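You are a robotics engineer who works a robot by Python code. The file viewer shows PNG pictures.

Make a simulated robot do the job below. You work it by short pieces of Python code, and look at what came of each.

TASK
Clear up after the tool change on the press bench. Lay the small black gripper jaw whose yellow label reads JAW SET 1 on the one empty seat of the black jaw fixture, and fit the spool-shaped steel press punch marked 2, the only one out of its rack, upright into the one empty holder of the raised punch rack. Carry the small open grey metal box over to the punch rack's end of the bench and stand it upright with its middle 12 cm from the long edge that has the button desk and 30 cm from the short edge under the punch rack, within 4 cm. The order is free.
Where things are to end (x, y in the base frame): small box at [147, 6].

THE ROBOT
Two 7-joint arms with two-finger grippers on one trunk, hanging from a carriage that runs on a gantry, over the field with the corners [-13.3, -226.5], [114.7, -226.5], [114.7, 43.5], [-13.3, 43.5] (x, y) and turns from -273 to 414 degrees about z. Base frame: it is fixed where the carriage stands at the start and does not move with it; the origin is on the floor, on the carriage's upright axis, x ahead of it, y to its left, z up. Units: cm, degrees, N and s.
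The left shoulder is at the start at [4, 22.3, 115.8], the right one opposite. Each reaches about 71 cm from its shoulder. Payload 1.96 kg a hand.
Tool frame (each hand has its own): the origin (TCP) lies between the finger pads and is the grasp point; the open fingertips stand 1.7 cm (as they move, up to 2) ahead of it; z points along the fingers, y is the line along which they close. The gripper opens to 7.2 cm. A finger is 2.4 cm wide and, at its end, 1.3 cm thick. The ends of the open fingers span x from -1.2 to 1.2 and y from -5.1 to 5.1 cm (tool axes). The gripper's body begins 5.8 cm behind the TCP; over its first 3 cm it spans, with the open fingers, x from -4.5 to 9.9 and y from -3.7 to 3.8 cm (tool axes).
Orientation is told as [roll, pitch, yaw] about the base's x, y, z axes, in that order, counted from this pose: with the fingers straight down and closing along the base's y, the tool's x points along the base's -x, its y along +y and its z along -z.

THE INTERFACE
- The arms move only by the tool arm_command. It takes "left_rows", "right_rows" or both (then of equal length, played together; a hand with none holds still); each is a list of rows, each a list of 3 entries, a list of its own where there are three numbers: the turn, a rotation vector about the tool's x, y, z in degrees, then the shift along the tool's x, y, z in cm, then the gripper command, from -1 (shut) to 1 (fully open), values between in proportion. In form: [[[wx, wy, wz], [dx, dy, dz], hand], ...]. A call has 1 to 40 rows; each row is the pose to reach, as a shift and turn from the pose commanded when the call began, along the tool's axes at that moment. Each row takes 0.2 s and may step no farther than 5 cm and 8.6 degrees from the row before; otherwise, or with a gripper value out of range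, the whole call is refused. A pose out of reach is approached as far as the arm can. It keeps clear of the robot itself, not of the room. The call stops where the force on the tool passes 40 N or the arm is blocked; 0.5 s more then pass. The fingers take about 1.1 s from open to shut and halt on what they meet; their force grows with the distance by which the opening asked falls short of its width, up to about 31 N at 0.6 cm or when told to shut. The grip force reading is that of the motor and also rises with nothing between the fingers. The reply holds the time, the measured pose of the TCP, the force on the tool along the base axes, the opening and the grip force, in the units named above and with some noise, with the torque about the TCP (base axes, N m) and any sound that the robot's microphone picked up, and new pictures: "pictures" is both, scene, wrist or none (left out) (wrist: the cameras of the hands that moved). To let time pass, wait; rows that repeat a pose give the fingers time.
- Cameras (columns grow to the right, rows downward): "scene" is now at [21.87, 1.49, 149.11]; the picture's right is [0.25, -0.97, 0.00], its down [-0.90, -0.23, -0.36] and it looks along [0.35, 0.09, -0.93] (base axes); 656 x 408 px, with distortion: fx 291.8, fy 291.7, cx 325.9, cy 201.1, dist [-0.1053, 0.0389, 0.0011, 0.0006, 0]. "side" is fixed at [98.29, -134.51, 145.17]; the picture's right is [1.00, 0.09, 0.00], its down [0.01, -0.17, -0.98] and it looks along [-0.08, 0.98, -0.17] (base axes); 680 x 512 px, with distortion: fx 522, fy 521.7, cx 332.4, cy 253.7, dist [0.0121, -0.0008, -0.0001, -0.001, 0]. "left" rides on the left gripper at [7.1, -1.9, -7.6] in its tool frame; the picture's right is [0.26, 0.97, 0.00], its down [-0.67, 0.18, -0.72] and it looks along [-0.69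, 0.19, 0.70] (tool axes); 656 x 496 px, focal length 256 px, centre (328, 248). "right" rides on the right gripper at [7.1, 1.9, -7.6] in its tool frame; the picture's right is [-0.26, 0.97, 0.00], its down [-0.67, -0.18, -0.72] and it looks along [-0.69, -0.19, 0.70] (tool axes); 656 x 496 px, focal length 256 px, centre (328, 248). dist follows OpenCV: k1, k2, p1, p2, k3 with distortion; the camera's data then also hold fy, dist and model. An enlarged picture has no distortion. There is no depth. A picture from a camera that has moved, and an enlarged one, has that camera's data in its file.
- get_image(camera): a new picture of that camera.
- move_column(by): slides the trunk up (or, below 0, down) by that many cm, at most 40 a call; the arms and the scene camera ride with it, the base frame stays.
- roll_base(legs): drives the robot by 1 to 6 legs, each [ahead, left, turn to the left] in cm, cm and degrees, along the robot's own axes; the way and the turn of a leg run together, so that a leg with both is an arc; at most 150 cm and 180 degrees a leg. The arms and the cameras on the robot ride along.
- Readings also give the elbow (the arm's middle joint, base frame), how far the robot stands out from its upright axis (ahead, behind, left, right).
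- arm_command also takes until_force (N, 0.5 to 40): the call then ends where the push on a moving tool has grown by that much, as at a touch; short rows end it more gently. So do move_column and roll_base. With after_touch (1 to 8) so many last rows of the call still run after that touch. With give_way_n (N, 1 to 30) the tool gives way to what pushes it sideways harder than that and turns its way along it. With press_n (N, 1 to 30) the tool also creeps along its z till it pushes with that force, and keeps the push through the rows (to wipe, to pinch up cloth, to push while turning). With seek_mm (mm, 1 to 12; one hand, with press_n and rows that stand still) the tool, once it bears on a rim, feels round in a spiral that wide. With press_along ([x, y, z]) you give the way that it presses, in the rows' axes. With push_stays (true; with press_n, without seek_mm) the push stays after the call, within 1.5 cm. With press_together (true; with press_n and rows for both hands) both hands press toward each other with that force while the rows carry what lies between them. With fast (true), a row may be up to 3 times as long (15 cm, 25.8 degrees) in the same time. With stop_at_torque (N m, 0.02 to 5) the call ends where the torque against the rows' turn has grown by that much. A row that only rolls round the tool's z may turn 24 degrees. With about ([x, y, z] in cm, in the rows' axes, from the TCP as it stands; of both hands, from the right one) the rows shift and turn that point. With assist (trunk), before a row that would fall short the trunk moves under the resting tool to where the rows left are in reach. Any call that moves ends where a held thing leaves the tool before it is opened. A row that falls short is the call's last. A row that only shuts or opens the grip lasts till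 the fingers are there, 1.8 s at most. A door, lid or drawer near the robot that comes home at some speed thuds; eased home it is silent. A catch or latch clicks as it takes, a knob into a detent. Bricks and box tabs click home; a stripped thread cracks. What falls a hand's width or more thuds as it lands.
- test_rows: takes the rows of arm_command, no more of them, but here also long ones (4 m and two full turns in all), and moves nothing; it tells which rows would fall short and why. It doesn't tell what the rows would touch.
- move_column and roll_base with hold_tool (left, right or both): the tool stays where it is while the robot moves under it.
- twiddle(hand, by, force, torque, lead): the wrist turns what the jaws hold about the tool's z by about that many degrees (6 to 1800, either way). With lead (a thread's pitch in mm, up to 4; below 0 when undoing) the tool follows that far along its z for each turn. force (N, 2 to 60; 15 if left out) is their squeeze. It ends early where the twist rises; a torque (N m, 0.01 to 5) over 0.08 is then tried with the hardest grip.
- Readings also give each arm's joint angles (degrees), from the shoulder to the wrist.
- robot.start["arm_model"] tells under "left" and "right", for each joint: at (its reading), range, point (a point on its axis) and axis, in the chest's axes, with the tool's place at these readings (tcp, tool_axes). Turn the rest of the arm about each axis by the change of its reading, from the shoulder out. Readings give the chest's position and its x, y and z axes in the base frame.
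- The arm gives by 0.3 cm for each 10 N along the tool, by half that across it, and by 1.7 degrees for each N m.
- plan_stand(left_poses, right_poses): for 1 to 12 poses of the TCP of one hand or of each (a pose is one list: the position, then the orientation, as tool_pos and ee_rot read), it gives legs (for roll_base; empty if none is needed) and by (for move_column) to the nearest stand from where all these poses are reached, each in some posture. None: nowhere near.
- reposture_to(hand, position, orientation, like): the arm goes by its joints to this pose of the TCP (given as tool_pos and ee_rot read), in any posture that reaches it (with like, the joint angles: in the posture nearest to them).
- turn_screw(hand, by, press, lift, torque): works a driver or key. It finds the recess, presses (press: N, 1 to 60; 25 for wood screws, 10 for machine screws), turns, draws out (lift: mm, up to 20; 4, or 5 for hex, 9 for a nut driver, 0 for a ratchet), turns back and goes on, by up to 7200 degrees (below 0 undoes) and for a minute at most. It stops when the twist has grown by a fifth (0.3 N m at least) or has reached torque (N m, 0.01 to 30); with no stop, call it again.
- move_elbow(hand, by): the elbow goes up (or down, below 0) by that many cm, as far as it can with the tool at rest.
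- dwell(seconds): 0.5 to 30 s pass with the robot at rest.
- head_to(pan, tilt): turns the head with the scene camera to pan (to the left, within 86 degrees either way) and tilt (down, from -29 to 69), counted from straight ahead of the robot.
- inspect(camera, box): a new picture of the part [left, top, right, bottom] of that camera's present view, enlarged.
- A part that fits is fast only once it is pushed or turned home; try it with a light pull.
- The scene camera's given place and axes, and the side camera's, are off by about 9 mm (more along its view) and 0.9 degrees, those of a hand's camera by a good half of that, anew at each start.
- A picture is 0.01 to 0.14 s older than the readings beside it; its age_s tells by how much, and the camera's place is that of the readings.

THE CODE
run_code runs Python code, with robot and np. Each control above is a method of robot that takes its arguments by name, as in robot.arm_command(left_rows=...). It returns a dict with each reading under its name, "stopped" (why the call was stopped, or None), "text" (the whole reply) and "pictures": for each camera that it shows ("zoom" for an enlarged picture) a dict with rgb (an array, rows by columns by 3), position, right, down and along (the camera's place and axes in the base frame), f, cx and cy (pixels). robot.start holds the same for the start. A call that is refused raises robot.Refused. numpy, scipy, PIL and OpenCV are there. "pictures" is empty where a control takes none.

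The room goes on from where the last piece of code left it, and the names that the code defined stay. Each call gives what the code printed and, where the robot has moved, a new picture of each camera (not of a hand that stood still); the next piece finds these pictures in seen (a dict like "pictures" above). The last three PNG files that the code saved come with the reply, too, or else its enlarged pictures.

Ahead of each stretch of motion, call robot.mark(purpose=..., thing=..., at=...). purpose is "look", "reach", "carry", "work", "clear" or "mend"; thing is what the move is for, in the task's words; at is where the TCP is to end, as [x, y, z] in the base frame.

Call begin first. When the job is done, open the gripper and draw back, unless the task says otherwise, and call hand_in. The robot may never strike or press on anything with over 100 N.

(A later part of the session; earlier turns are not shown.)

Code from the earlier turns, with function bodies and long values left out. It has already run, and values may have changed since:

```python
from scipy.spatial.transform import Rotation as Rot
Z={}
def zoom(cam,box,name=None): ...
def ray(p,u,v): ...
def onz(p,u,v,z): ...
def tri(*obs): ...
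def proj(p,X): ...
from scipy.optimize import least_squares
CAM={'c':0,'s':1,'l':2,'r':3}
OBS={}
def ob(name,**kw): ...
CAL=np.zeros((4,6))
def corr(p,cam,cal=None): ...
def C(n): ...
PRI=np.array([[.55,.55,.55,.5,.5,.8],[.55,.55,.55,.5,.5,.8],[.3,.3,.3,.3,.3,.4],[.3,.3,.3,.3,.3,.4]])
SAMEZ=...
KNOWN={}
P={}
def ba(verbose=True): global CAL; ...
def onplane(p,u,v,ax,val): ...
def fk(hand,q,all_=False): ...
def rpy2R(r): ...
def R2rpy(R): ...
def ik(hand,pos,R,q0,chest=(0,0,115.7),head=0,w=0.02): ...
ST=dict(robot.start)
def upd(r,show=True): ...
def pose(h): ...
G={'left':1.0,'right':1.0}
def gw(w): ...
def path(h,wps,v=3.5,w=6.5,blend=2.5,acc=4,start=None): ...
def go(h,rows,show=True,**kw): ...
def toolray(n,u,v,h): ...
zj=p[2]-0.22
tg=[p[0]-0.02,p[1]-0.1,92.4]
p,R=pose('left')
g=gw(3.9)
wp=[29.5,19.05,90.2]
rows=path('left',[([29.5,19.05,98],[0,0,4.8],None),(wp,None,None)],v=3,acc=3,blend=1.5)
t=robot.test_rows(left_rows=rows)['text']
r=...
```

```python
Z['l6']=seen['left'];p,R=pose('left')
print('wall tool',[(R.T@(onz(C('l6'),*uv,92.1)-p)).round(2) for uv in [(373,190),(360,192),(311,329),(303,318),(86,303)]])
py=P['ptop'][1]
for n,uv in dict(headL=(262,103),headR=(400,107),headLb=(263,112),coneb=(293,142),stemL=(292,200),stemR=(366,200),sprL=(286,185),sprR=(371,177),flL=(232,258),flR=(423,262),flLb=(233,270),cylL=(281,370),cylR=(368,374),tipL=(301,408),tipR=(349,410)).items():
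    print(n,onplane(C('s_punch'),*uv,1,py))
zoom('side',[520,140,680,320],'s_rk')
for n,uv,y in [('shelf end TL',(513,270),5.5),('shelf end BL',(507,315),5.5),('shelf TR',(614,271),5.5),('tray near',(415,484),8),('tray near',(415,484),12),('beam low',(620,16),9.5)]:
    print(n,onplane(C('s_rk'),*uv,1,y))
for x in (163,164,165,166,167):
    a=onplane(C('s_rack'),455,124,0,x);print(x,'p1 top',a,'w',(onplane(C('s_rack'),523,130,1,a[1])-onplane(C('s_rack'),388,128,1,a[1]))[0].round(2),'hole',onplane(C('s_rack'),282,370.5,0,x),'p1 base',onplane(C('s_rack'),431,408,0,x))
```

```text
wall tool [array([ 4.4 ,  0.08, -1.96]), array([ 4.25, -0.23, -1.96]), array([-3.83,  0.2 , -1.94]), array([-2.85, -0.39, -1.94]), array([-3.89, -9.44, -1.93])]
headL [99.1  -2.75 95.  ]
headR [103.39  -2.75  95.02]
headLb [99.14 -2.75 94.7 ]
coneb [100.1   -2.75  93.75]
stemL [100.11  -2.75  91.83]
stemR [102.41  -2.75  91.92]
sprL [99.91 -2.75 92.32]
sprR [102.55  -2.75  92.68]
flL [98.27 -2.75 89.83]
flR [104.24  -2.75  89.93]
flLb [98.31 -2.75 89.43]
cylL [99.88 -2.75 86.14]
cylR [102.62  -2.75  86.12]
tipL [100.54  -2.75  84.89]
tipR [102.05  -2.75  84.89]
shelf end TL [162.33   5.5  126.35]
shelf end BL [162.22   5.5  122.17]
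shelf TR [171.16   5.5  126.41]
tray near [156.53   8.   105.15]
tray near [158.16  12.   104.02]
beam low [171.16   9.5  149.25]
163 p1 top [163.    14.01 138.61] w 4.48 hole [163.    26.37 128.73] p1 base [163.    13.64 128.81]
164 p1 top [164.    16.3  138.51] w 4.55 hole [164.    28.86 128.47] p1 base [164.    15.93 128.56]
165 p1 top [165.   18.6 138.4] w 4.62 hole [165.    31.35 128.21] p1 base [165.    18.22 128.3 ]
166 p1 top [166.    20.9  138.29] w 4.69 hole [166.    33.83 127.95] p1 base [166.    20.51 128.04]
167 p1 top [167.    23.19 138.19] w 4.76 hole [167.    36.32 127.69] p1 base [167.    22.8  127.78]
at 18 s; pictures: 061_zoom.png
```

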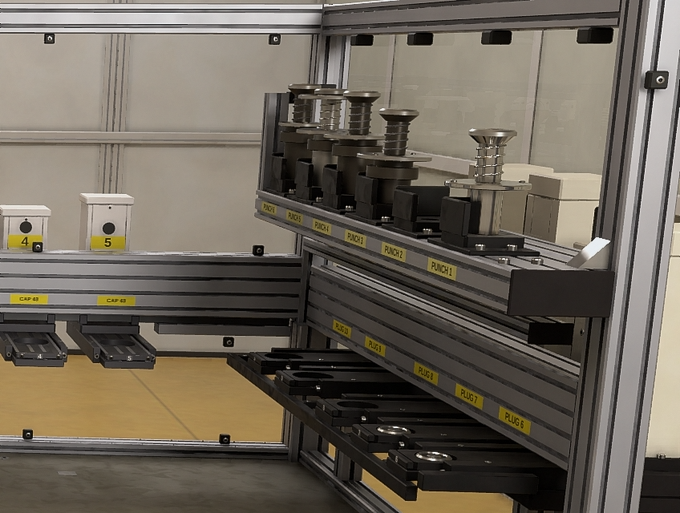

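```python
robot.mark(purpose='reach',thing='small open grey metal box',at=ST['left_tool_pos'])
r=go('left',[[[0,0,0],[0,0,0],-1.0]],show=False);print(r['left_gripper_width'],r['left_grip_force'],r['left_ft_force'],r['left_tool_pos'])
BOXZ=r['left_tool_pos'][2]
if 0.05<r['left_gripper_width']<1.5:
    robot.mark(purpose='carry',thing='small open grey metal box',at=[31.5,11.5,104])
    rows=path('left',[([29.7,18.7,96],None,None),([31.5,11.5,104],None,None)],v=2.5,acc=3,blend=2)
    r=go('left',rows)
for ch,h,pos,rpy in [((68,-31,115.7),40,[101.25,-2.75,94.8],[0,-40,55]),((64,-30,115.7),35,[101.25,-2.75,94.8],[0,-40,50]),((62,-27,115.7),30,[101.25,-2.75,94.8],[0,-40,50]),((64,-30,115.7),40,[101.25,-2.75,94.8],[0,-40,55]),((64,-30,125.7),40,[101.25,-2.75,94.8],[0,-40,55]),
   ((114.7,30,115.7),15,[166.7,35.5,141],[0,-40,15]),((114.7,30,125.7),15,[166.7,35.5,141],[0,-40,15]),((114.7,30,135.7),15,[166.7,35.5,141],[0,-40,15]),((114.7,30,145.7),15,[166.7,35.5,141],[0,-40,15])]:
    q=ik('right',pos,rpy2R(rpy),[140,0,-10,100,-10,-30,10],ch,h);print(ch,h,q[0].round(0),round(q[1],2),round(q[2],2),q[3].round(0))
print(rpy2R([0,-40,0]))
```

```text
0.4 28.9 [-0.4, 0.9, -0.5] [29.55, 18.99, 90.13]
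stopped: None 
time_s: 22.6
left_tool_pos: [31.45, 11.5, 103.92]
left_ee_rot: [0.1, 0.0, 5.1]
left_ft_force: [0.0, 0.4, -3.8]
left_moment: [0.14, 0.03, 0.0]
left_gripper_width: 0.43
left_grip_force: 29.3
left_joint angles: [153.5, 47.8, 47.2, 137.0, 68.1, -33.0, -5.1]
left_elbow: [18.13, 28.22, 131.85]
left joints allow a turn about the tool's z of: [160.0, -170.0]
trunk travel left (down, up): [-48.1, 35.9]
robot x, y, heading: [3.96, -11.74, -0.1]
stands out: [37.9, 9.4, 47.3, 39.7]
chest position: [3.96, -11.98, 115.79]
chest axes: [[1.0, 0.0021, -0.0001], [-0.0021, 1.0, -0.0001], [0.0001, 0.0001, 1.0]]
head pan, tilt: [14.3, 68.8]
(68, -31, 115.7) 40 [127.  -9.  43. 107.  36.  17.   7.] 0.0 0.0 [ 98. -27. 129.]
(64, -30, 115.7) 35 [125.  -9.  42.  99.  34.  14.   2.] 0.0 0.0 [ 95. -28. 128.]
(62, -27, 115.7) 30 [125.  -9.  40. 100.  29.  14.  -3.] 0.0 0.0 [ 93. -28. 129.]
(64, -30, 115.7) 40 [130.  -7.  34. 106.  25.  16.   3.] 0.0 0.0 [ 95. -27. 130.]
(64, -30, 125.7) 40 [109.  -8.  32.  96.  25.  27.  -4.] 0.0 0.0 [ 97. -25. 132.]
(114.7, 30, 115.7) 15 [143. -15.   3.  12.  -0. -89.  15.] 0.81 1.52 [139.  21. 134.]
(114.7, 30, 125.7) 15 [159. -11.  21.  61.  24. -57.  -1.] 0.0 0.0 [134.  18. 149.]
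(114.7, 30, 135.7) 15 [157.  -5.  30.  82.  30. -34.   1.] 0.0 0.0 [135.  16. 159.]
(114.7, 30, 145.7) 15 [151.  -7.  27.  94.  24. -17.   9.] 0.0 0.0 [137.  18. 167.]
[[-0.76604444  0.          0.64278761]
 [ 0.          1.          0.        ]
 [-0.64278761  0.         -0.76604444]]
at 23 s; pictures: scene, left, side
```

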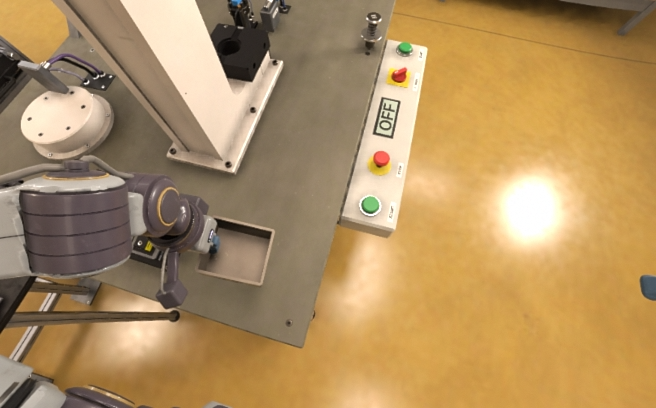

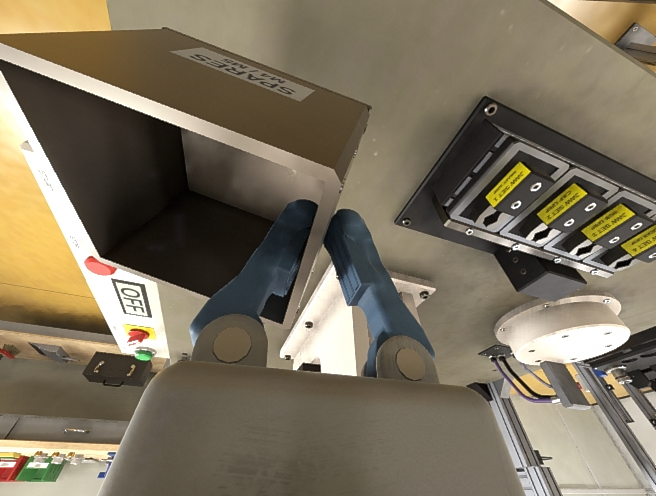

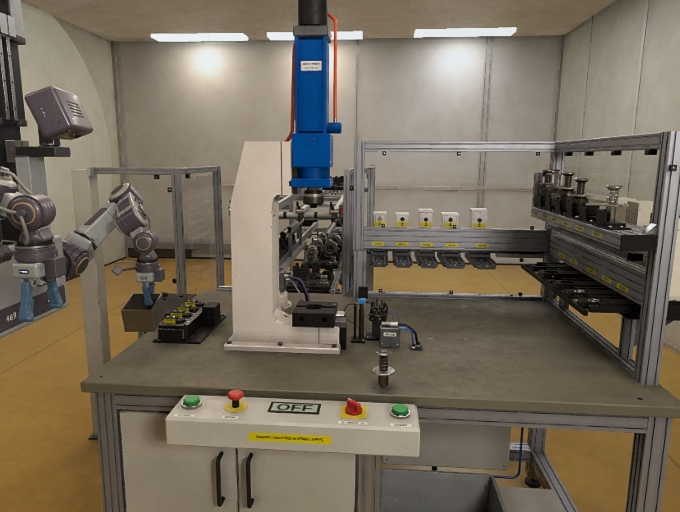

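```python
Z['l7']=seen['left']
BX={'tRn':[4.4,0.2,-1.96],'tLn':[4.4,-9.8,-1.96],'tRf':[-4.3,0.2,-1.96],'iLf':[-3.9,-9.44,-1.96],'bRn':[4.5,0.3,5.2],'bLn':[4.5,-9.9,5.2]}
def boxfit(n,uvs):
    p,R=pose('left');c=C(n)
    def f(x):
        Rb=Rot.from_rotvec(np.radians(x[:3])).as_matrix()
        return (proj(c,[p+R@(Rb@np.array(BX[k])+x[3:]) for k in uvs])-np.array(list(uvs.values()))).ravel()
    s=least_squares(f,np.zeros(6));return s.x.round(2),s.fun.round(0)
print(boxfit('l7',{'tRn':(341,176),'tRf':(288,331),'iLf':(103,258),'bRn':(371,106),'bLn':(164,27)}))
def leg_to(x,y,h,frm=None):
    x0,y0,h0=frm if frm is not None else (*ST['chest position'][:2],np.degrees(np.arctan2(ST['chest axes'][0][1],ST['chest axes'][0][0])))
    th=np.radians(h-h0);a=np.radians(h0)+th/2
    d=np.array([[np.cos(a),np.sin(a)],[-np.sin(a),np.cos(a)]])@[x-x0,y-y0]/np.sinc(th/2/np.pi)
    return [round(float(d[0]),2),round(float(d[1]),2),round(float(h-h0),2)]
lg=leg_to(64,-30.5,40);print(lg)
robot.mark(purpose='reach',thing='steel press punch marked 2',at=[101.25,-2.75,94.8])
r=upd(robot.roll_base(legs=[lg]))
```

```text
(array([-14.03,  -0.67,  -0.23,   0.18,  -0.41,  -0.07]), array([-1.,  0.,  1., -1., -1., -0.,  2.,  0., -0.,  1.]))
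[51.07, -38.77, 39.88]
time_s: 26.4
left_tool_pos: [69.63, 3.73, 104.0]
left_ee_rot: [-0.1, 0.1, 44.3]
left_ft_force: [-0.4, 0.3, -3.6]
left_moment: [0.11, 0.09, 0.0]
left_gripper_width: 0.43
left_grip_force: 29.2
left_joint angles: [153.5, 48.0, 47.2, 137.1, 67.9, -33.0, -5.2]
left_elbow: [48.6, 8.13, 131.98]
right_tool_pos: [110.99, -37.09, 118.57]
right_ee_rot: [-0.1, 0.1, 39.6]
right_ft_force: [0.5, 0.4, 0.0]
right_moment: [-0.03, 0.01, -0.02]
right_gripper_width: 7.17
right_grip_force: 0.0
right_joint angles: [161.4, -10.0, -50.9, 97.2, -61.5, -66.5, 10.9]
right_elbow: [86.65, -38.23, 140.09]
trunk travel left (down, up): [-48.1, 35.9]
robot x, y, heading: [63.32, -31.69, 39.6]
stands out: [38.0, 9.4, 47.4, 39.7]
chest position: [63.16, -31.76, 115.93]
chest axes: [[0.7713, 0.6364, 0.0], [-0.6364, 0.7713, -0.0001], [-0.0001, 0.0001, 1.0]]
head pan, tilt: [14.3, 68.8]
at 26 s; pictures: scene, right, left, side
```

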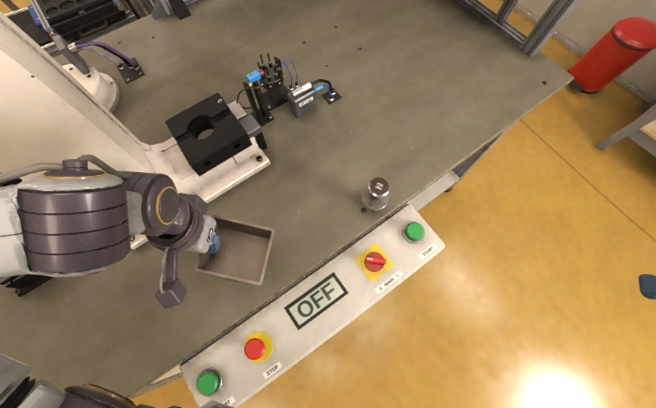

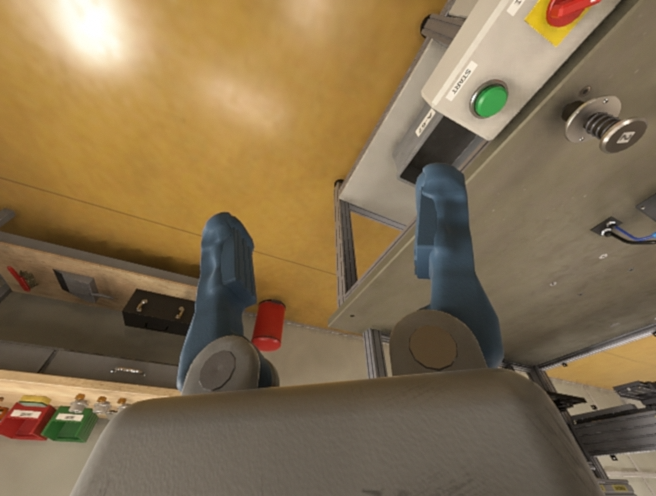

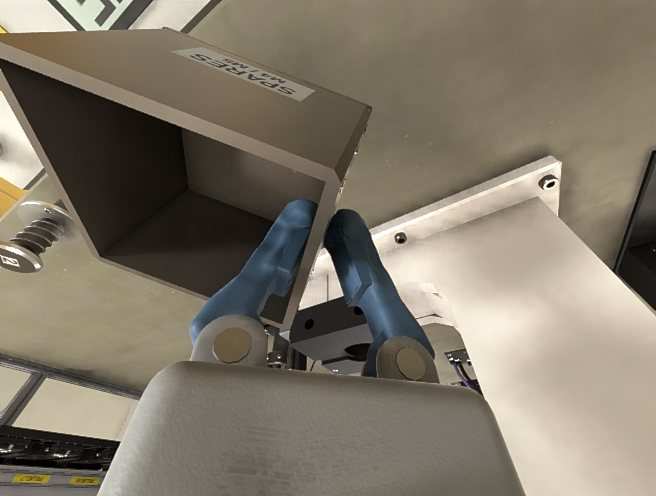

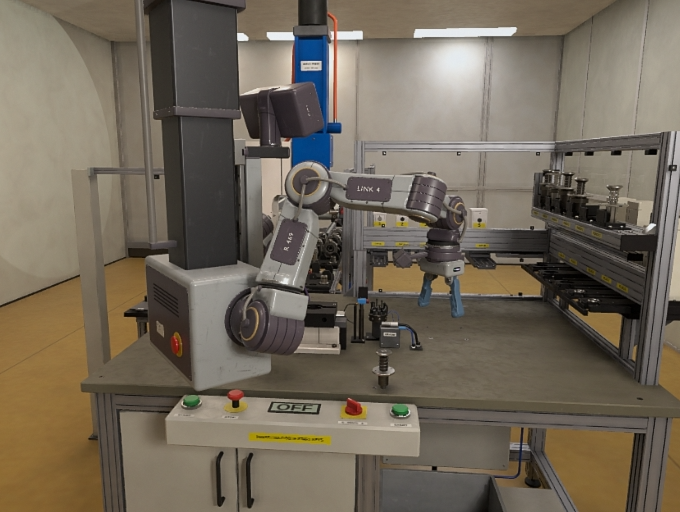

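```python
Z['c8']=seen['scene'];Z['r8']=seen['right'];Z['l8']=seen['left']
zoom('scene',[335,165,445,250],'c8p');zoom('right',[545,75,656,165],'r8p');zoom('side',[395,250,490,325],'s8h')
```

```text
at 26 s; pictures: 067_zoom.png, 068_zoom.png, 069_zoom.png
```

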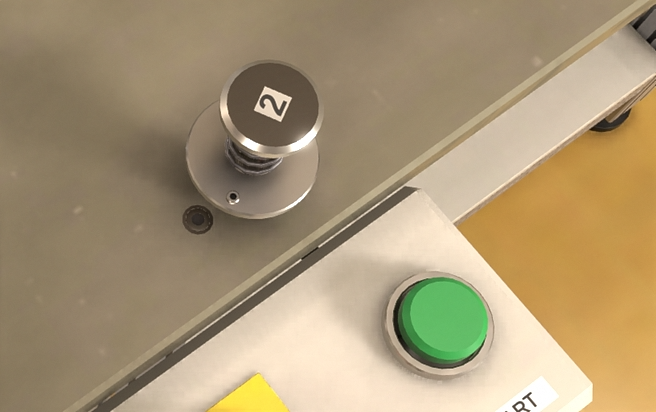

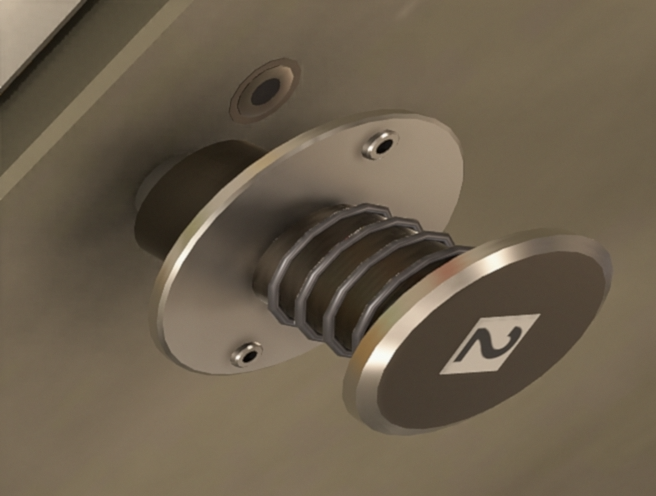

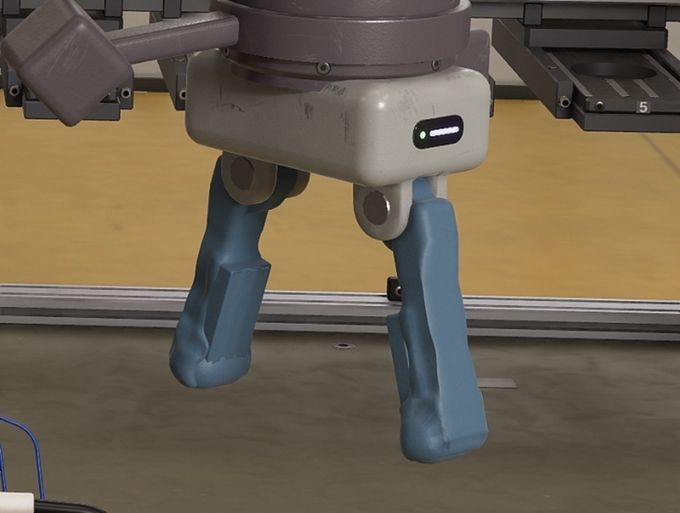

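```python
zoom('scene',[470,10,600,100],'c8e');zoom('left',[0,185,110,285],'l8p');zoom('scene',[170,130,290,215],'c8b')
```

```text
at 26 s; pictures: 070_zoom.png, 071_zoom.png, 072_zoom.png
```

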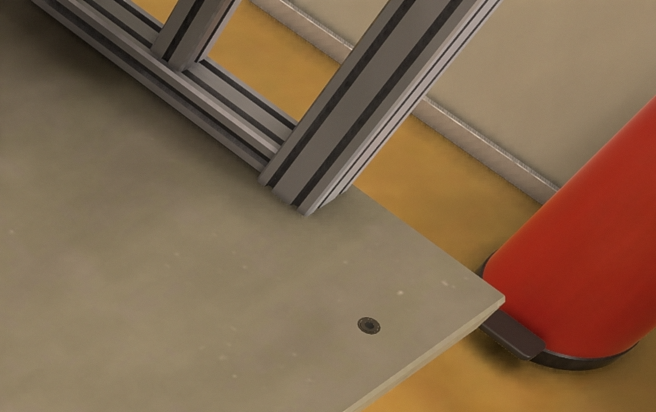

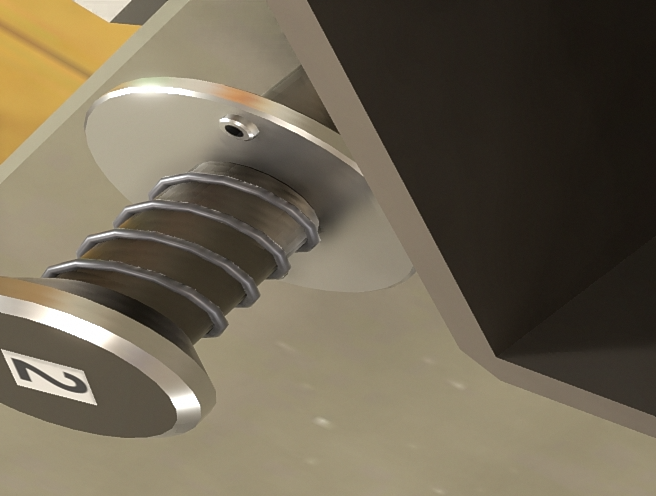

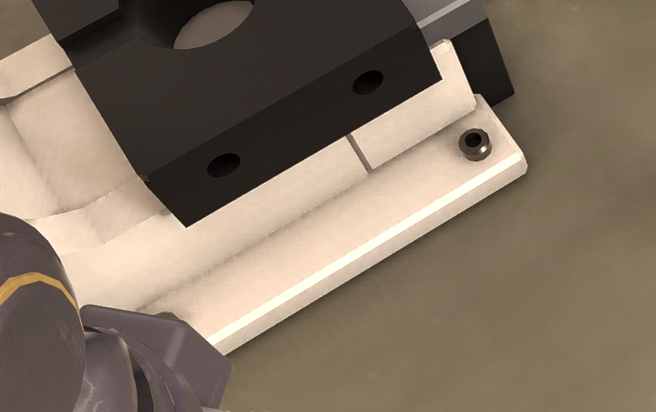

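```python
ob('ptop',c8p=(272.5,103.5),r8p=(490,344.5),l8p=(49,377))
ob('tb_screw2',c8p=(198,219.5),r8p=(266,91.5))
ob('pf1',c8p=(234,196.5),r8p=(384.5,146.5),l8p=(234.5,131),s_punch=(260,262.5),c_punch=(253,226.5))
ob('pf2',r8p=(250,356),s_punch=(394,237.5))
ob('tb_screw3',c8e=(369,325.5),s_edge2=(471,352))
ob('pb3',c8b=(473,139.5))
SAMEZ[0].append('tb_screw3');SAMEZ.append(['pf1','pf2'])
p,R=pose('right');KNOWN['tip8']=(p+R@[0,0,1.6],0.12);ob('tip8',s8h=(322,411))
EP={}
def ekey(p,cam): return (cam,)+tuple(np.round(p['position'],2))
def ba(verbose=True):
    global CAL
    names=[n for n in OBS if len(OBS[n])>1 or n in KNOWN]
    O=[];keys=[];X0=[]
    for i,n in enumerate(names):
        X0.append(KNOWN[n][0] if n in KNOWN else tri(*[(C(k),*uv) for k,uv in OBS[n].items()])[0])
        for k,uv in OBS[n].items():
            p=Z[k];B=np.stack([p['right'],p['down'],p['along']],1);e=ekey(p,k[0])
            if e not in keys: keys.append(e)
            o,d=ray(p,*uv);O.append((i,CAM[k[0]],o,B,np.linalg.solve(B,d),keys.index(e)))
    I,J,Oo,Bs,D,E=[np.array([o[j] for o in O]) for j in range(6)];ne=len(keys);n0=24+6*ne
    ep=np.array([[.1]*3+[.07]*3 if k[0]!='s' else [.001]*6 for k in keys])
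    def f(x,raw=False):
        cal=x[:24].reshape(4,6);ee=x[24:n0].reshape(-1,6);X=x[n0:].reshape(-1,3);c=cal[J]+ee[E]
        Rm=Rot.from_rotvec(np.radians(c[:,:3])).as_matrix()
        o=Oo+np.einsum('nij,nj->ni',Bs,c[:,3:]);d=np.einsum('nij,njk,nk->ni',Bs,Rm,D);d/=np.linalg.norm(d,axis=1)[:,None]
        v=X[I]-o;dist=np.linalg.norm(v,axis=1);e=v-d*(v*d).sum(1)[:,None]
        if raw: return np.linalg.norm(e,axis=1)
        r=[(e/(0.02+0.0003*dist)[:,None]).ravel(),(cal/PRI).ravel(),(ee/ep).ravel()]
        for g in SAMEZ:
            z=np.array([X[names.index(n),2] for n in g if n in names]);r.append((z-z.mean())/0.03)
        for n in KNOWN: r.append((X[names.index(n)]-KNOWN[n][0])/KNOWN[n][1])
        return np.concatenate(r)
    s=least_squares(f,np.concatenate([CAL.ravel(),np.zeros(6*ne)]+X0),loss='soft_l1',f_scale=2)
    CAL=s.x[:24].reshape(4,6)
    for j,k in enumerate(keys): EP[k]=s.x[24+6*j:30+6*j]
    e=f(s.x,True);sd=np.sqrt(np.diag(np.linalg.inv(s.jac.T@s.jac)))
    for i,n in enumerate(names):
        P[n]=s.x[n0+3*i:n0+3+3*i]
        if verbose is True or (verbose and n in verbose): print(n,P[n].round(2),sd[n0+3*i:n0+3+3*i].round(2),e[I==i].round(2))
    print(CAL.round(2),'rms',np.sqrt((e**2).mean()).round(3))
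def C(n,epoch=True):
    return corr(Z[n],n[0],CAL+(EP.get(ekey(Z[n],n[0]),0) if epoch else 0))
ba(['ptop','pf1','pf2','tb_screw','tb_screw2','tb_screw3','tip8','j2a'])
print('far corner',onz(C('c8e'),504,296,84.9))
pc=P['ptop'].copy();Rg=rpy2R([0,-40,55]);gp=np.array([pc[0],pc[1],pc[2]-0.6])
pre=gp-7*Rg[:,2]
rows=path('right',[(gp-14*Rg[:,2]+[1,-1,0],Rg,gw(6.6)),(pre,None,None)],v=3.8)
print(pre,len(rows),robot.test_rows(right_rows=rows)['text'])
```

```text
j2a [28.79 36.55 92.64] [0.1  0.13 0.13] [0.01 0.13 0.01 0.   0.01]
tb_screw [22.71 -2.64 84.96] [0.12 0.13 0.11] [0.01 0.04]
tb_screw2 [98.78 -2.61 84.96] [0.09 0.12 0.11] [0.01 0.03 0.02 0.02]
ptop [101.17  -2.57  95.37] [0.09 0.12 0.1 ] [0.04 0.04 0.04 0.01 0.02]
pf1 [99.08 -3.74 90.22] [0.09 0.12 0.1 ] [0.03 0.01 0.02 0.03 0.02]
pf2 [103.28  -1.47  90.22] [0.09 0.15 0.11] [0.   0.01]
tb_screw3 [166.87  -2.69  84.96] [0.21 0.24 0.11] [0.   0.01]
tip8 [110.93 -37.07 117.01] [0.1  0.12 0.1 ] [0.01]
[[-0.31 -0.32 -0.59 -0.76 -0.7   1.62]
 [-0.27  0.04 -0.26  0.23 -0.25 -0.24]
 [-0.03  0.06 -0.13  0.15 -0.24 -0.54]
 [ 0.05  0.01 -0.    0.17 -0.    0.41]] rms 0.044
far corner [176.59160776  -6.38329231  84.9       ]
[ 98.58809713  -6.25092687 100.13695082] 14 right hand would fall short: row 4, 5, 6, 7, 8, 9, 10, 11, 12, 13, 14 (row 4: the arm would meet the robot's body; short by 0.9 cm and 1.0 degrees; another posture of the arm reaches the last pose; with assist the robot looks for a place from which the rows are in reach)
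at 26 s; pictures: scene, side
```

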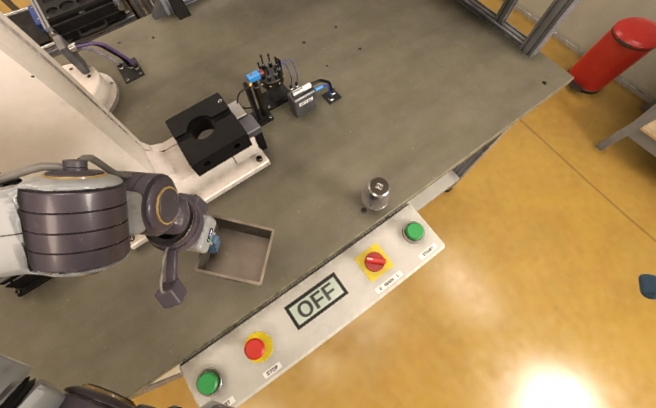

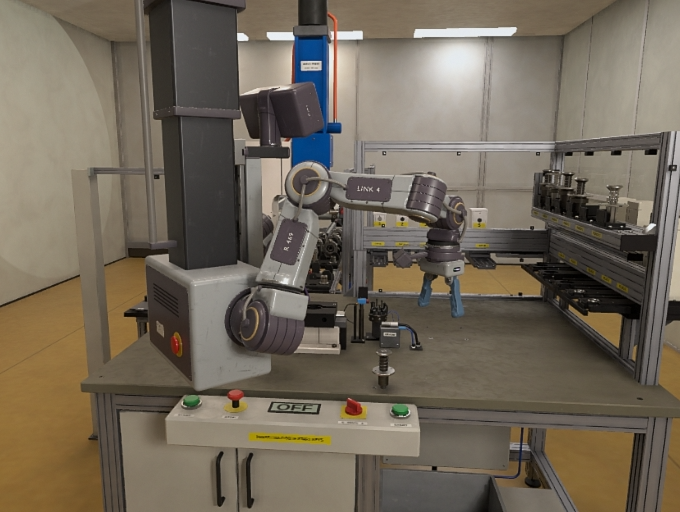

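```python
cands={}
for yaw in (55,65):
    Rg=rpy2R([0,-40,yaw]);pre=gp-7*Rg[:,2]
    cands[('direct',yaw)]=[(pre,Rg,gw(6.6))]
    cands[('low',yaw)]=[([109,-24,105],[0,-15,48],None),(pre,Rg,gw(6.6))]
    cands[('fwd',yaw)]=[([112,-20,108],[0,-15,48],None),(pre,Rg,gw(6.6))]
    cands[('fwd2',yaw)]=[([116,-22,106],[0,-15,48],None),(pre,Rg,gw(6.6))]
for k,w in cands.items():
    rows=path('right',w,v=3.8,blend=5);print(k,len(rows),robot.test_rows(right_rows=rows)['text'])
```

```text
('direct', 55) 14 right hand would fall short: row 5, 6, 7, 8, 9, 10, 11, 12, 13, 14 (row 5: the arm would meet the robot's body; short by 0.8 cm and 1.0 degrees; another posture of the arm reaches the last pose; with assist the robot looks for a place from which the rows are in reach)
('low', 55) 14 every row is in reach
('fwd', 55) 14 every row is in reach
('fwd2', 55) 15 every row is in reach
('direct', 65) 13 right hand would fall short: row 6, 7, 8, 9, 10, 11, 12, 13 (row 6: the arm would meet the robot's body; short by 2.0 cm and 3.0 degrees; another posture of the arm reaches the last pose; with assist the robot looks for a place from which the rows are in reach)
('low', 65) 14 every row is in reach
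('fwd', 65) 14 every row is in reach
('fwd2', 65) 15 every row is in reach
at 26 s; pictures: scene, side
```

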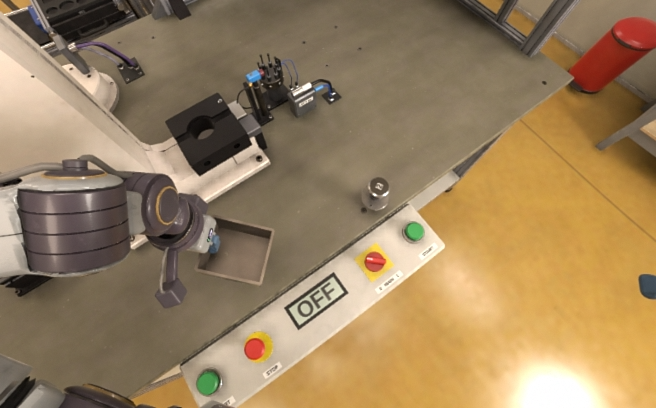

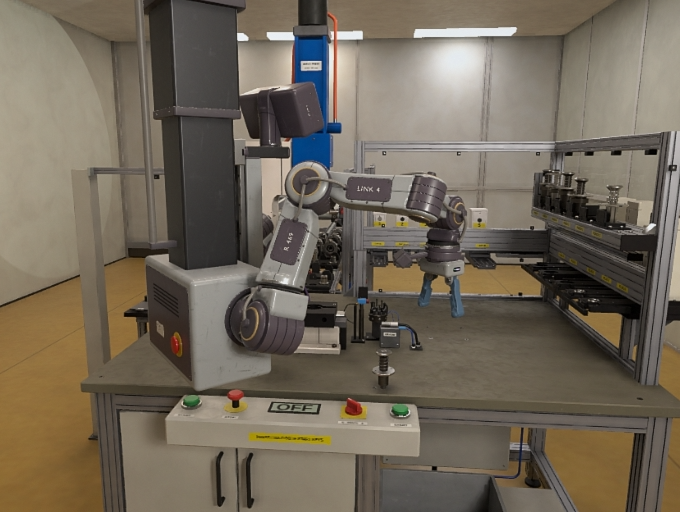

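```python
Rg=rpy2R([0,-40,55]);pre=gp-7*Rg[:,2]
w=[([111,-21,107],[0,-15,48],None),(pre,Rg,gw(6.6))]
t=robot.test_rows(right_rows=path('right',w+[(gp,None,None),(gp+[0,0,8],None,None)],v=3.8,blend=1))['text'];print(t)
rows=path('right',w,v=3.8,blend=5)
t2=robot.test_rows(right_rows=rows)['text'];print(t2)
if 'every row' in t and 'every row' in t2:
    robot.mark(purpose='reach',thing='steel press punch marked 2',at=gp.tolist())
    r=go('right',rows)
    zoom('right',[190,60,490,330],'r9');zoom('side',[335,315,435,395],'s9')
```

```text
every row is in reach
every row is in reach
stopped: None 
time_s: 30.1
right_tool_pos: [98.51, -6.19, 100.18]
right_ee_rot: [0.2, -40.2, 54.8]
right_ft_force: [0.5, 0.2, 0.4]
right_moment: [-0.02, -0.01, 0.02]
right_gripper_width: 6.71
right_grip_force: 0.0
right_joint angles: [146.3, -12.7, 31.6, 115.0, 17.3, 9.7, 11.6]
right_elbow: [88.26, -30.82, 135.27]
right joints allow a turn about the tool's z of: [180.0, -20.0]
trunk travel left (down, up): [-48.1, 35.9]
robot x, y, heading: [63.35, -31.69, 39.6]
stands out: [46.7, 9.4, 47.4, 28.4]
chest position: [63.18, -31.77, 115.91]
chest axes: [[0.7712, 0.6366, -0.0001], [-0.6366, 0.7712, -0.0001], [0.0, 0.0001, 1.0]]
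head pan, tilt: [14.3, 68.8]
at 30 s; pictures: scene, right, side, 087_zoom.png, 088_zoom.png
```

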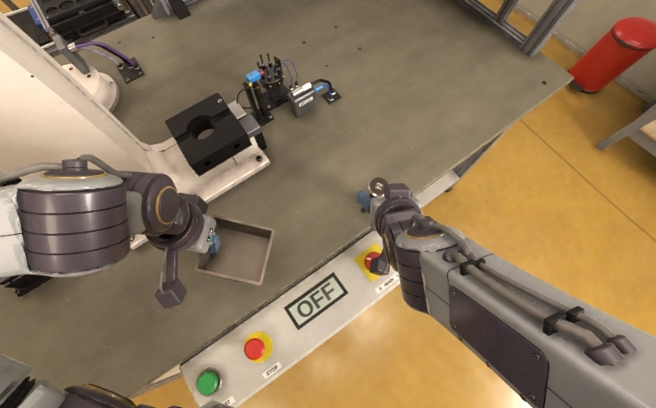

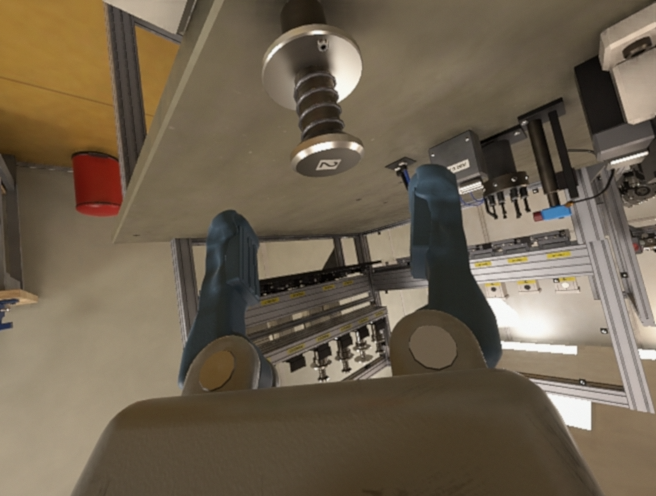

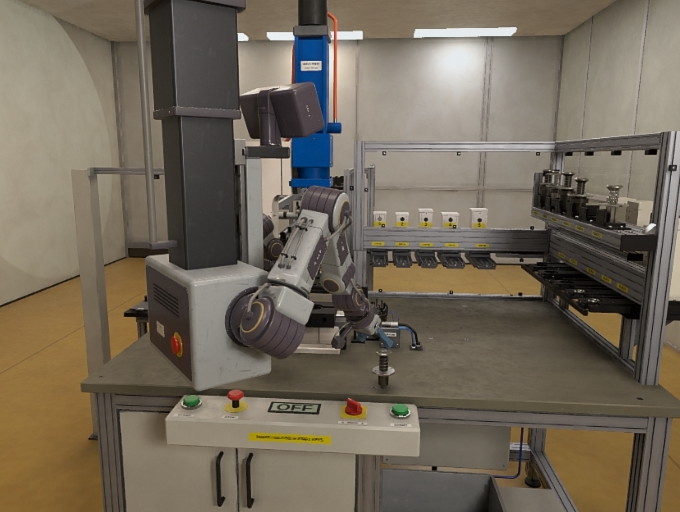

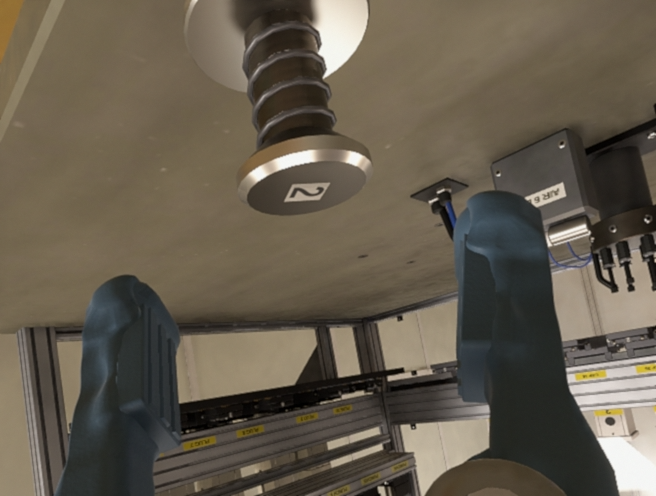

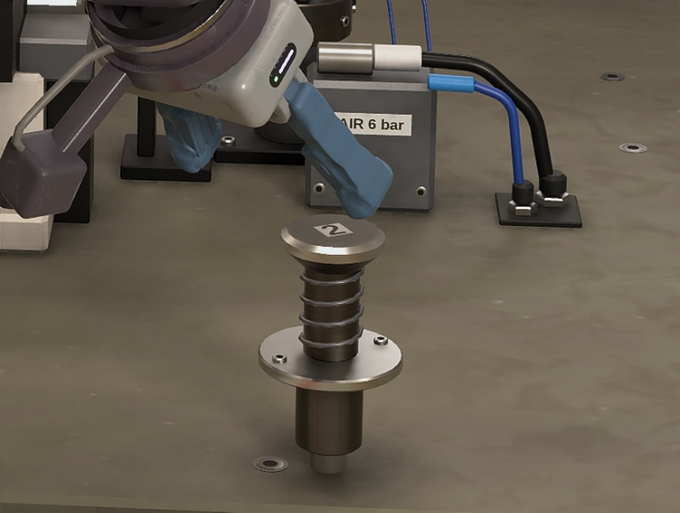

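```python
Z['r9w']=seen['right']
zoom('right',[250,0,390,185],'r9p');zoom('right',[255,285,405,395],'r9r');zoom('right',[170,230,500,410],'r9f')
```

```text
at 30 s; pictures: 090_zoom.png, 091_zoom.png, 092_zoom.png
```

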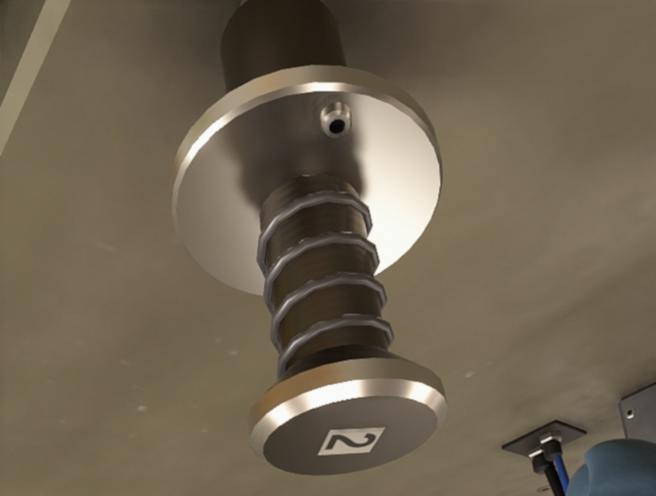

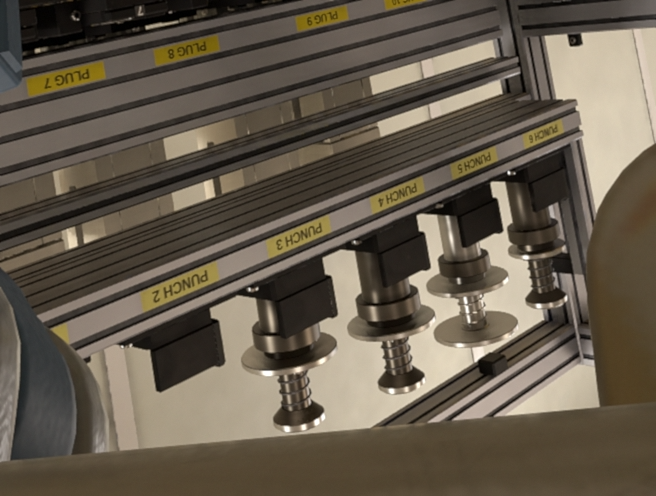

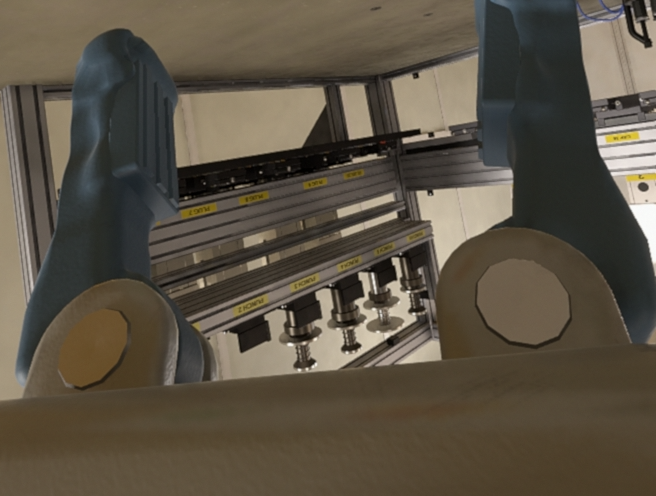

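```python
ob('ptop',r9p=(351,442));ob('pf1',r9p=(337.5,126))
ob('lab2',r9r=(180.5,286.5),s_rack=(180.5,462));ob('lab3',r9r=(299,237),s_rack=(74,423.5));ob('lab4',r9r=(398,195.5),s_rack2=(299.5,472));ob('lab5',r9r=(474,163),s_rack2=(220.5,443));ob('lab6',r9r=(544,134),s_rack2=(150,418))
ob('plug7',r9r=(66,79),s_rk=(470,397));ob('plug8',r9r=(187,50),s_rk=(426,373))
SAMEZ.append(['lab2','lab3','lab4','lab5','lab6'])
ba(['ptop','pf1','pf2','tb_screw2','tb_screw3','lab2','lab3','lab4','lab5','lab6','plug7','plug8'])
p,R=pose('right');print('top in tool',(R.T@(P['ptop']-p)).round(2))
for uv in [(93.5,348),(523.5,304)]:
    o,d=toolray('r9f',*uv,'right');print([(o+d*(x-o[0])/d[0]).round(2) for x in(0.7,0.9,1.1,1.3)])
print(proj(C('s9'),[p+R@[0,y,1.6] for y in(-4,4)]))
print('tray end',onplane(C('s_rk'),415,484,2,104),tri((C('s_rk'),228,360),(C('r9f'),420,131)))
```

```text
tb_screw2 [98.75 -2.61 84.92] [0.09 0.12 0.1 ] [0.01 0.02 0.01 0.01]
ptop [101.16  -2.55  95.33] [0.08 0.12 0.1 ] [0.03 0.03 0.04 0.01 0.02 0.01]
pf1 [99.05 -3.72 90.18] [0.08 0.12 0.1 ] [0.04 0.   0.02 0.03 0.03 0.01]
pf2 [103.27  -1.43  90.18] [0.09 0.14 0.11] [0.   0.01]
tb_screw3 [166.84  -2.7   84.93] [0.21 0.23 0.11] [0. 0.]
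lab2 [162.28  34.69 123.98] [0.27 0.41 0.15] [0.01 0.04]
lab3 [162.24  46.6  123.99] [0.29 0.49 0.15] [0.01 0.02]
lab4 [162.37  58.7  123.99] [0.32 0.6  0.16] [0.04 0.1 ]
lab5 [162.27  69.53 123.99] [0.35 0.72 0.16] [0.03 0.07]
lab6 [162.27  81.11 123.99] [0.38 0.86 0.16] [0.01 0.06]
plug7 [171.24  33.15 108.17] [0.3  0.42 0.17] [0.02 0.05]
plug8 [171.21  45.18 108.17] [0.33 0.5  0.17] [0.02 0.06]
[[-0.36 -0.28 -0.6  -0.83 -0.73  1.66]
 [-0.35  0.04 -0.24  0.22 -0.4  -0.17]
 [-0.01  0.02 -0.15  0.19 -0.27 -0.49]
 [ 0.06  0.36 -0.14 -0.13  0.13  0.5 ]] rms 0.044
top in tool [-0.31 -0.09  6.61]
[array([ 0.7 , -2.88, -4.8 ]), array([ 0.9 , -2.73, -4.88]), array([ 1.1 , -2.58, -4.96]), array([ 1.3 , -2.43, -5.04])]
[array([ 0.7 ,  2.49, -4.83]), array([ 0.9 ,  2.46, -4.91]), array([ 1.1 ,  2.43, -4.98]), array([ 1.3 ,  2.4 , -5.06])]
[[367.68227377 190.5915521 ]
 [204.92835348 145.39614603]]
tray end [157.7  11.9 104. ] (array([159.56,  86.28, 101.  ]), [0.0, 0.0])
at 30 s; pictures: none, as the robot has not moved
```

```python
Rg=rpy2R([0,-40,55]);gp=P['ptop']+[0,0,-0.55]+0.4*Rg[:,2]+0.04*Rg[:,1]
robot.mark(purpose='reach',thing='steel press punch marked 2',at=gp.tolist())
rows=path('right',[(gp,Rg,gw(5.8))],v=1.8,acc=3)
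rows+=[[rows[-1][0],rows[-1][1],g] for g in (gw(5.1),gw(4.5),-1.0)]
r=go('right',rows)
zoom('right',[200,0,480,320],'r10');zoom('side',[335,320,435,400],'s10')
```

```text
stopped: None 
time_s: 33.4
right_tool_pos: [101.2, -2.25, 94.39]
right_ee_rot: [0.2, -39.9, 54.8]
right_ft_force: [-0.6, -0.9, 0.8]
right_mean force: [0.07, -0.15, 0.34]
right_moment: [0.01, 0.06, 0.0]
right_gripper_width: 4.1
right_grip_force: 29.4
right_joint angles: [126.9, -11.0, 31.8, 98.3, 22.8, 11.5, 1.9]
right_elbow: [92.9, -27.78, 129.14]
right joints allow a turn about the tool's z of: [240.0, -50.0]
trunk travel left (down, up): [-48.1, 35.9]
robot x, y, heading: [63.35, -31.7, 39.6]
stands out: [51.2, 9.4, 47.4, 28.2]
chest position: [63.17, -31.78, 115.98]
chest axes: [[0.7712, 0.6366, -0.0002], [-0.6366, 0.7712, -0.0001], [0.0001, 0.0002, 1.0]]
head pan, tilt: [14.3, 68.8]
at 33 s; pictures: scene, right, side, 094_zoom.png, 095_zoom.png
```

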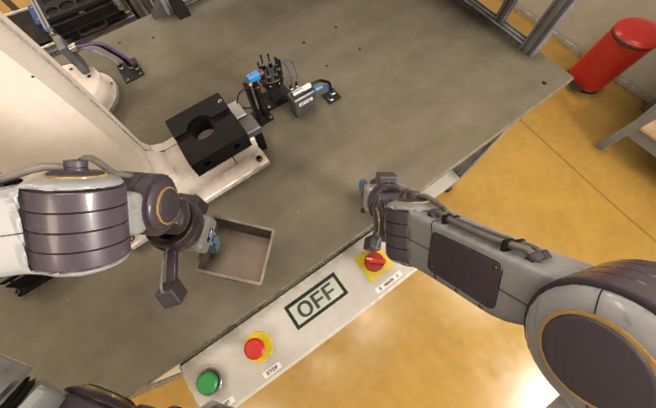

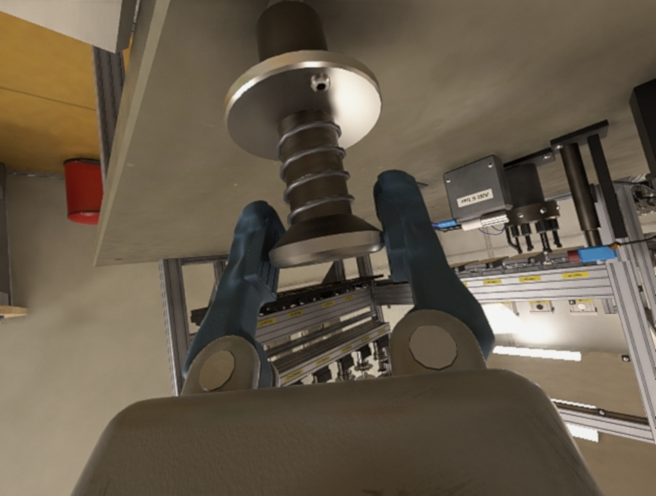

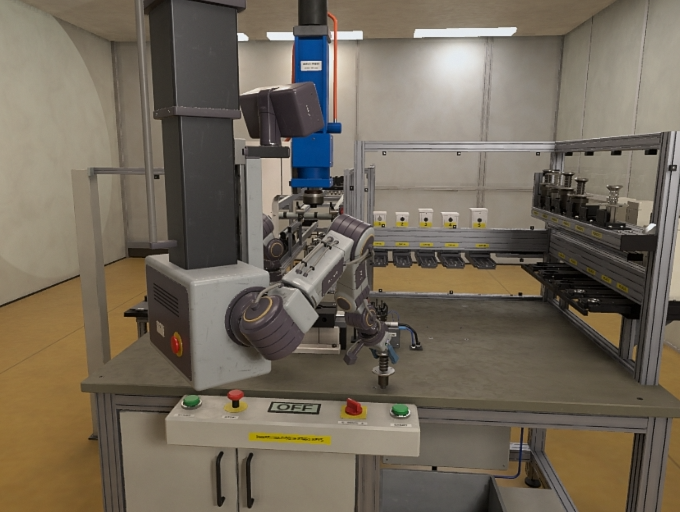

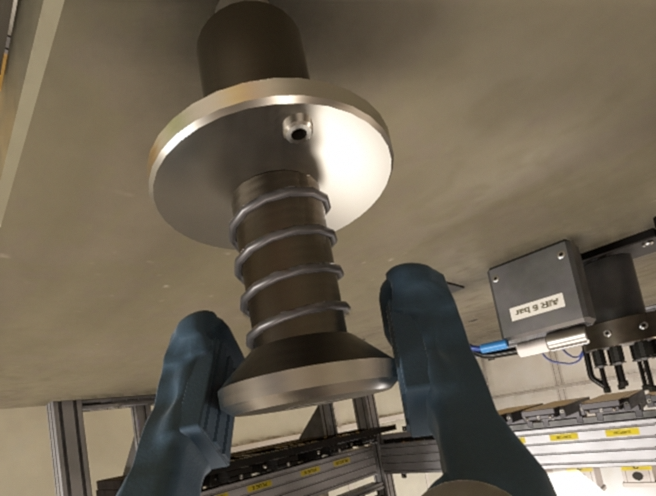

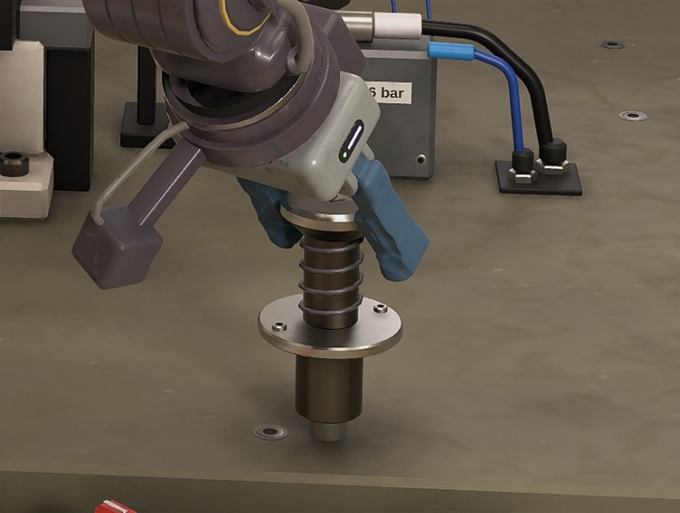

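```python
p,R=pose('right')
TIP=R.T@(np.r_[P['ptop'][:2],84.9]-p);AX=R.T@[0,0,1.];PF=R.T@(P['pf1']-p);print(TIP,AX,proj(C('r10'),P['pf1']))
tg=[106.1,-13.2,106]
robot.mark(purpose='carry',thing='steel press punch marked 2',at=tg)
rows=path('right',[(p+[0,0,5],None,None),(tg,[0,-40,45],None)],v=2.5,acc=4,blend=2)
t=robot.test_rows(right_rows=rows)['text'];print(len(rows),t)
if 'every row' in t:
    r=go('right',rows)
    zoom('right',[200,0,480,320],'r11')
    u,v=proj(C('s0'),np.array(tg)-[0,0,4])[0];zoom('side',[int(u-50),int(v-40),int(u+50),int(v+40)],'s11')
```

```text
[ 6.29303949 -0.16148567  7.10789965] [-0.64144963  0.00267791 -0.76716048] [[299.71541504 138.85659943]]
11 every row is in reach
stopped: None 
time_s: 36.1
right_tool_pos: [106.21, -13.1, 106.18]
right_ee_rot: [0.0, -39.9, 45.1]
right_ft_force: [0.3, -1.0, -5.6]
right_moment: [0.0, 0.01, -0.01]
right_gripper_width: 4.1
right_grip_force: 29.8
right_joint angles: [153.7, 8.4, 29.0, 120.0, 26.2, 2.5, 2.1]
right_elbow: [92.79, -39.38, 137.99]
right joints allow a turn about the tool's z of: [180.0, -180.0]
trunk travel left (down, up): [-48.1, 35.9]
robot x, y, heading: [63.35, -31.69, 39.6]
stands out: [47.5, 9.4, 47.4, 31.0]
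chest position: [63.15, -31.78, 115.98]
chest axes: [[0.7712, 0.6366, -0.0004], [-0.6366, 0.7712, 0.0], [0.0003, 0.0002, 1.0]]
head pan, tilt: [14.3, 68.8]
at 36 s; pictures: scene, right, side, 099_zoom.png, 100_zoom.png
```

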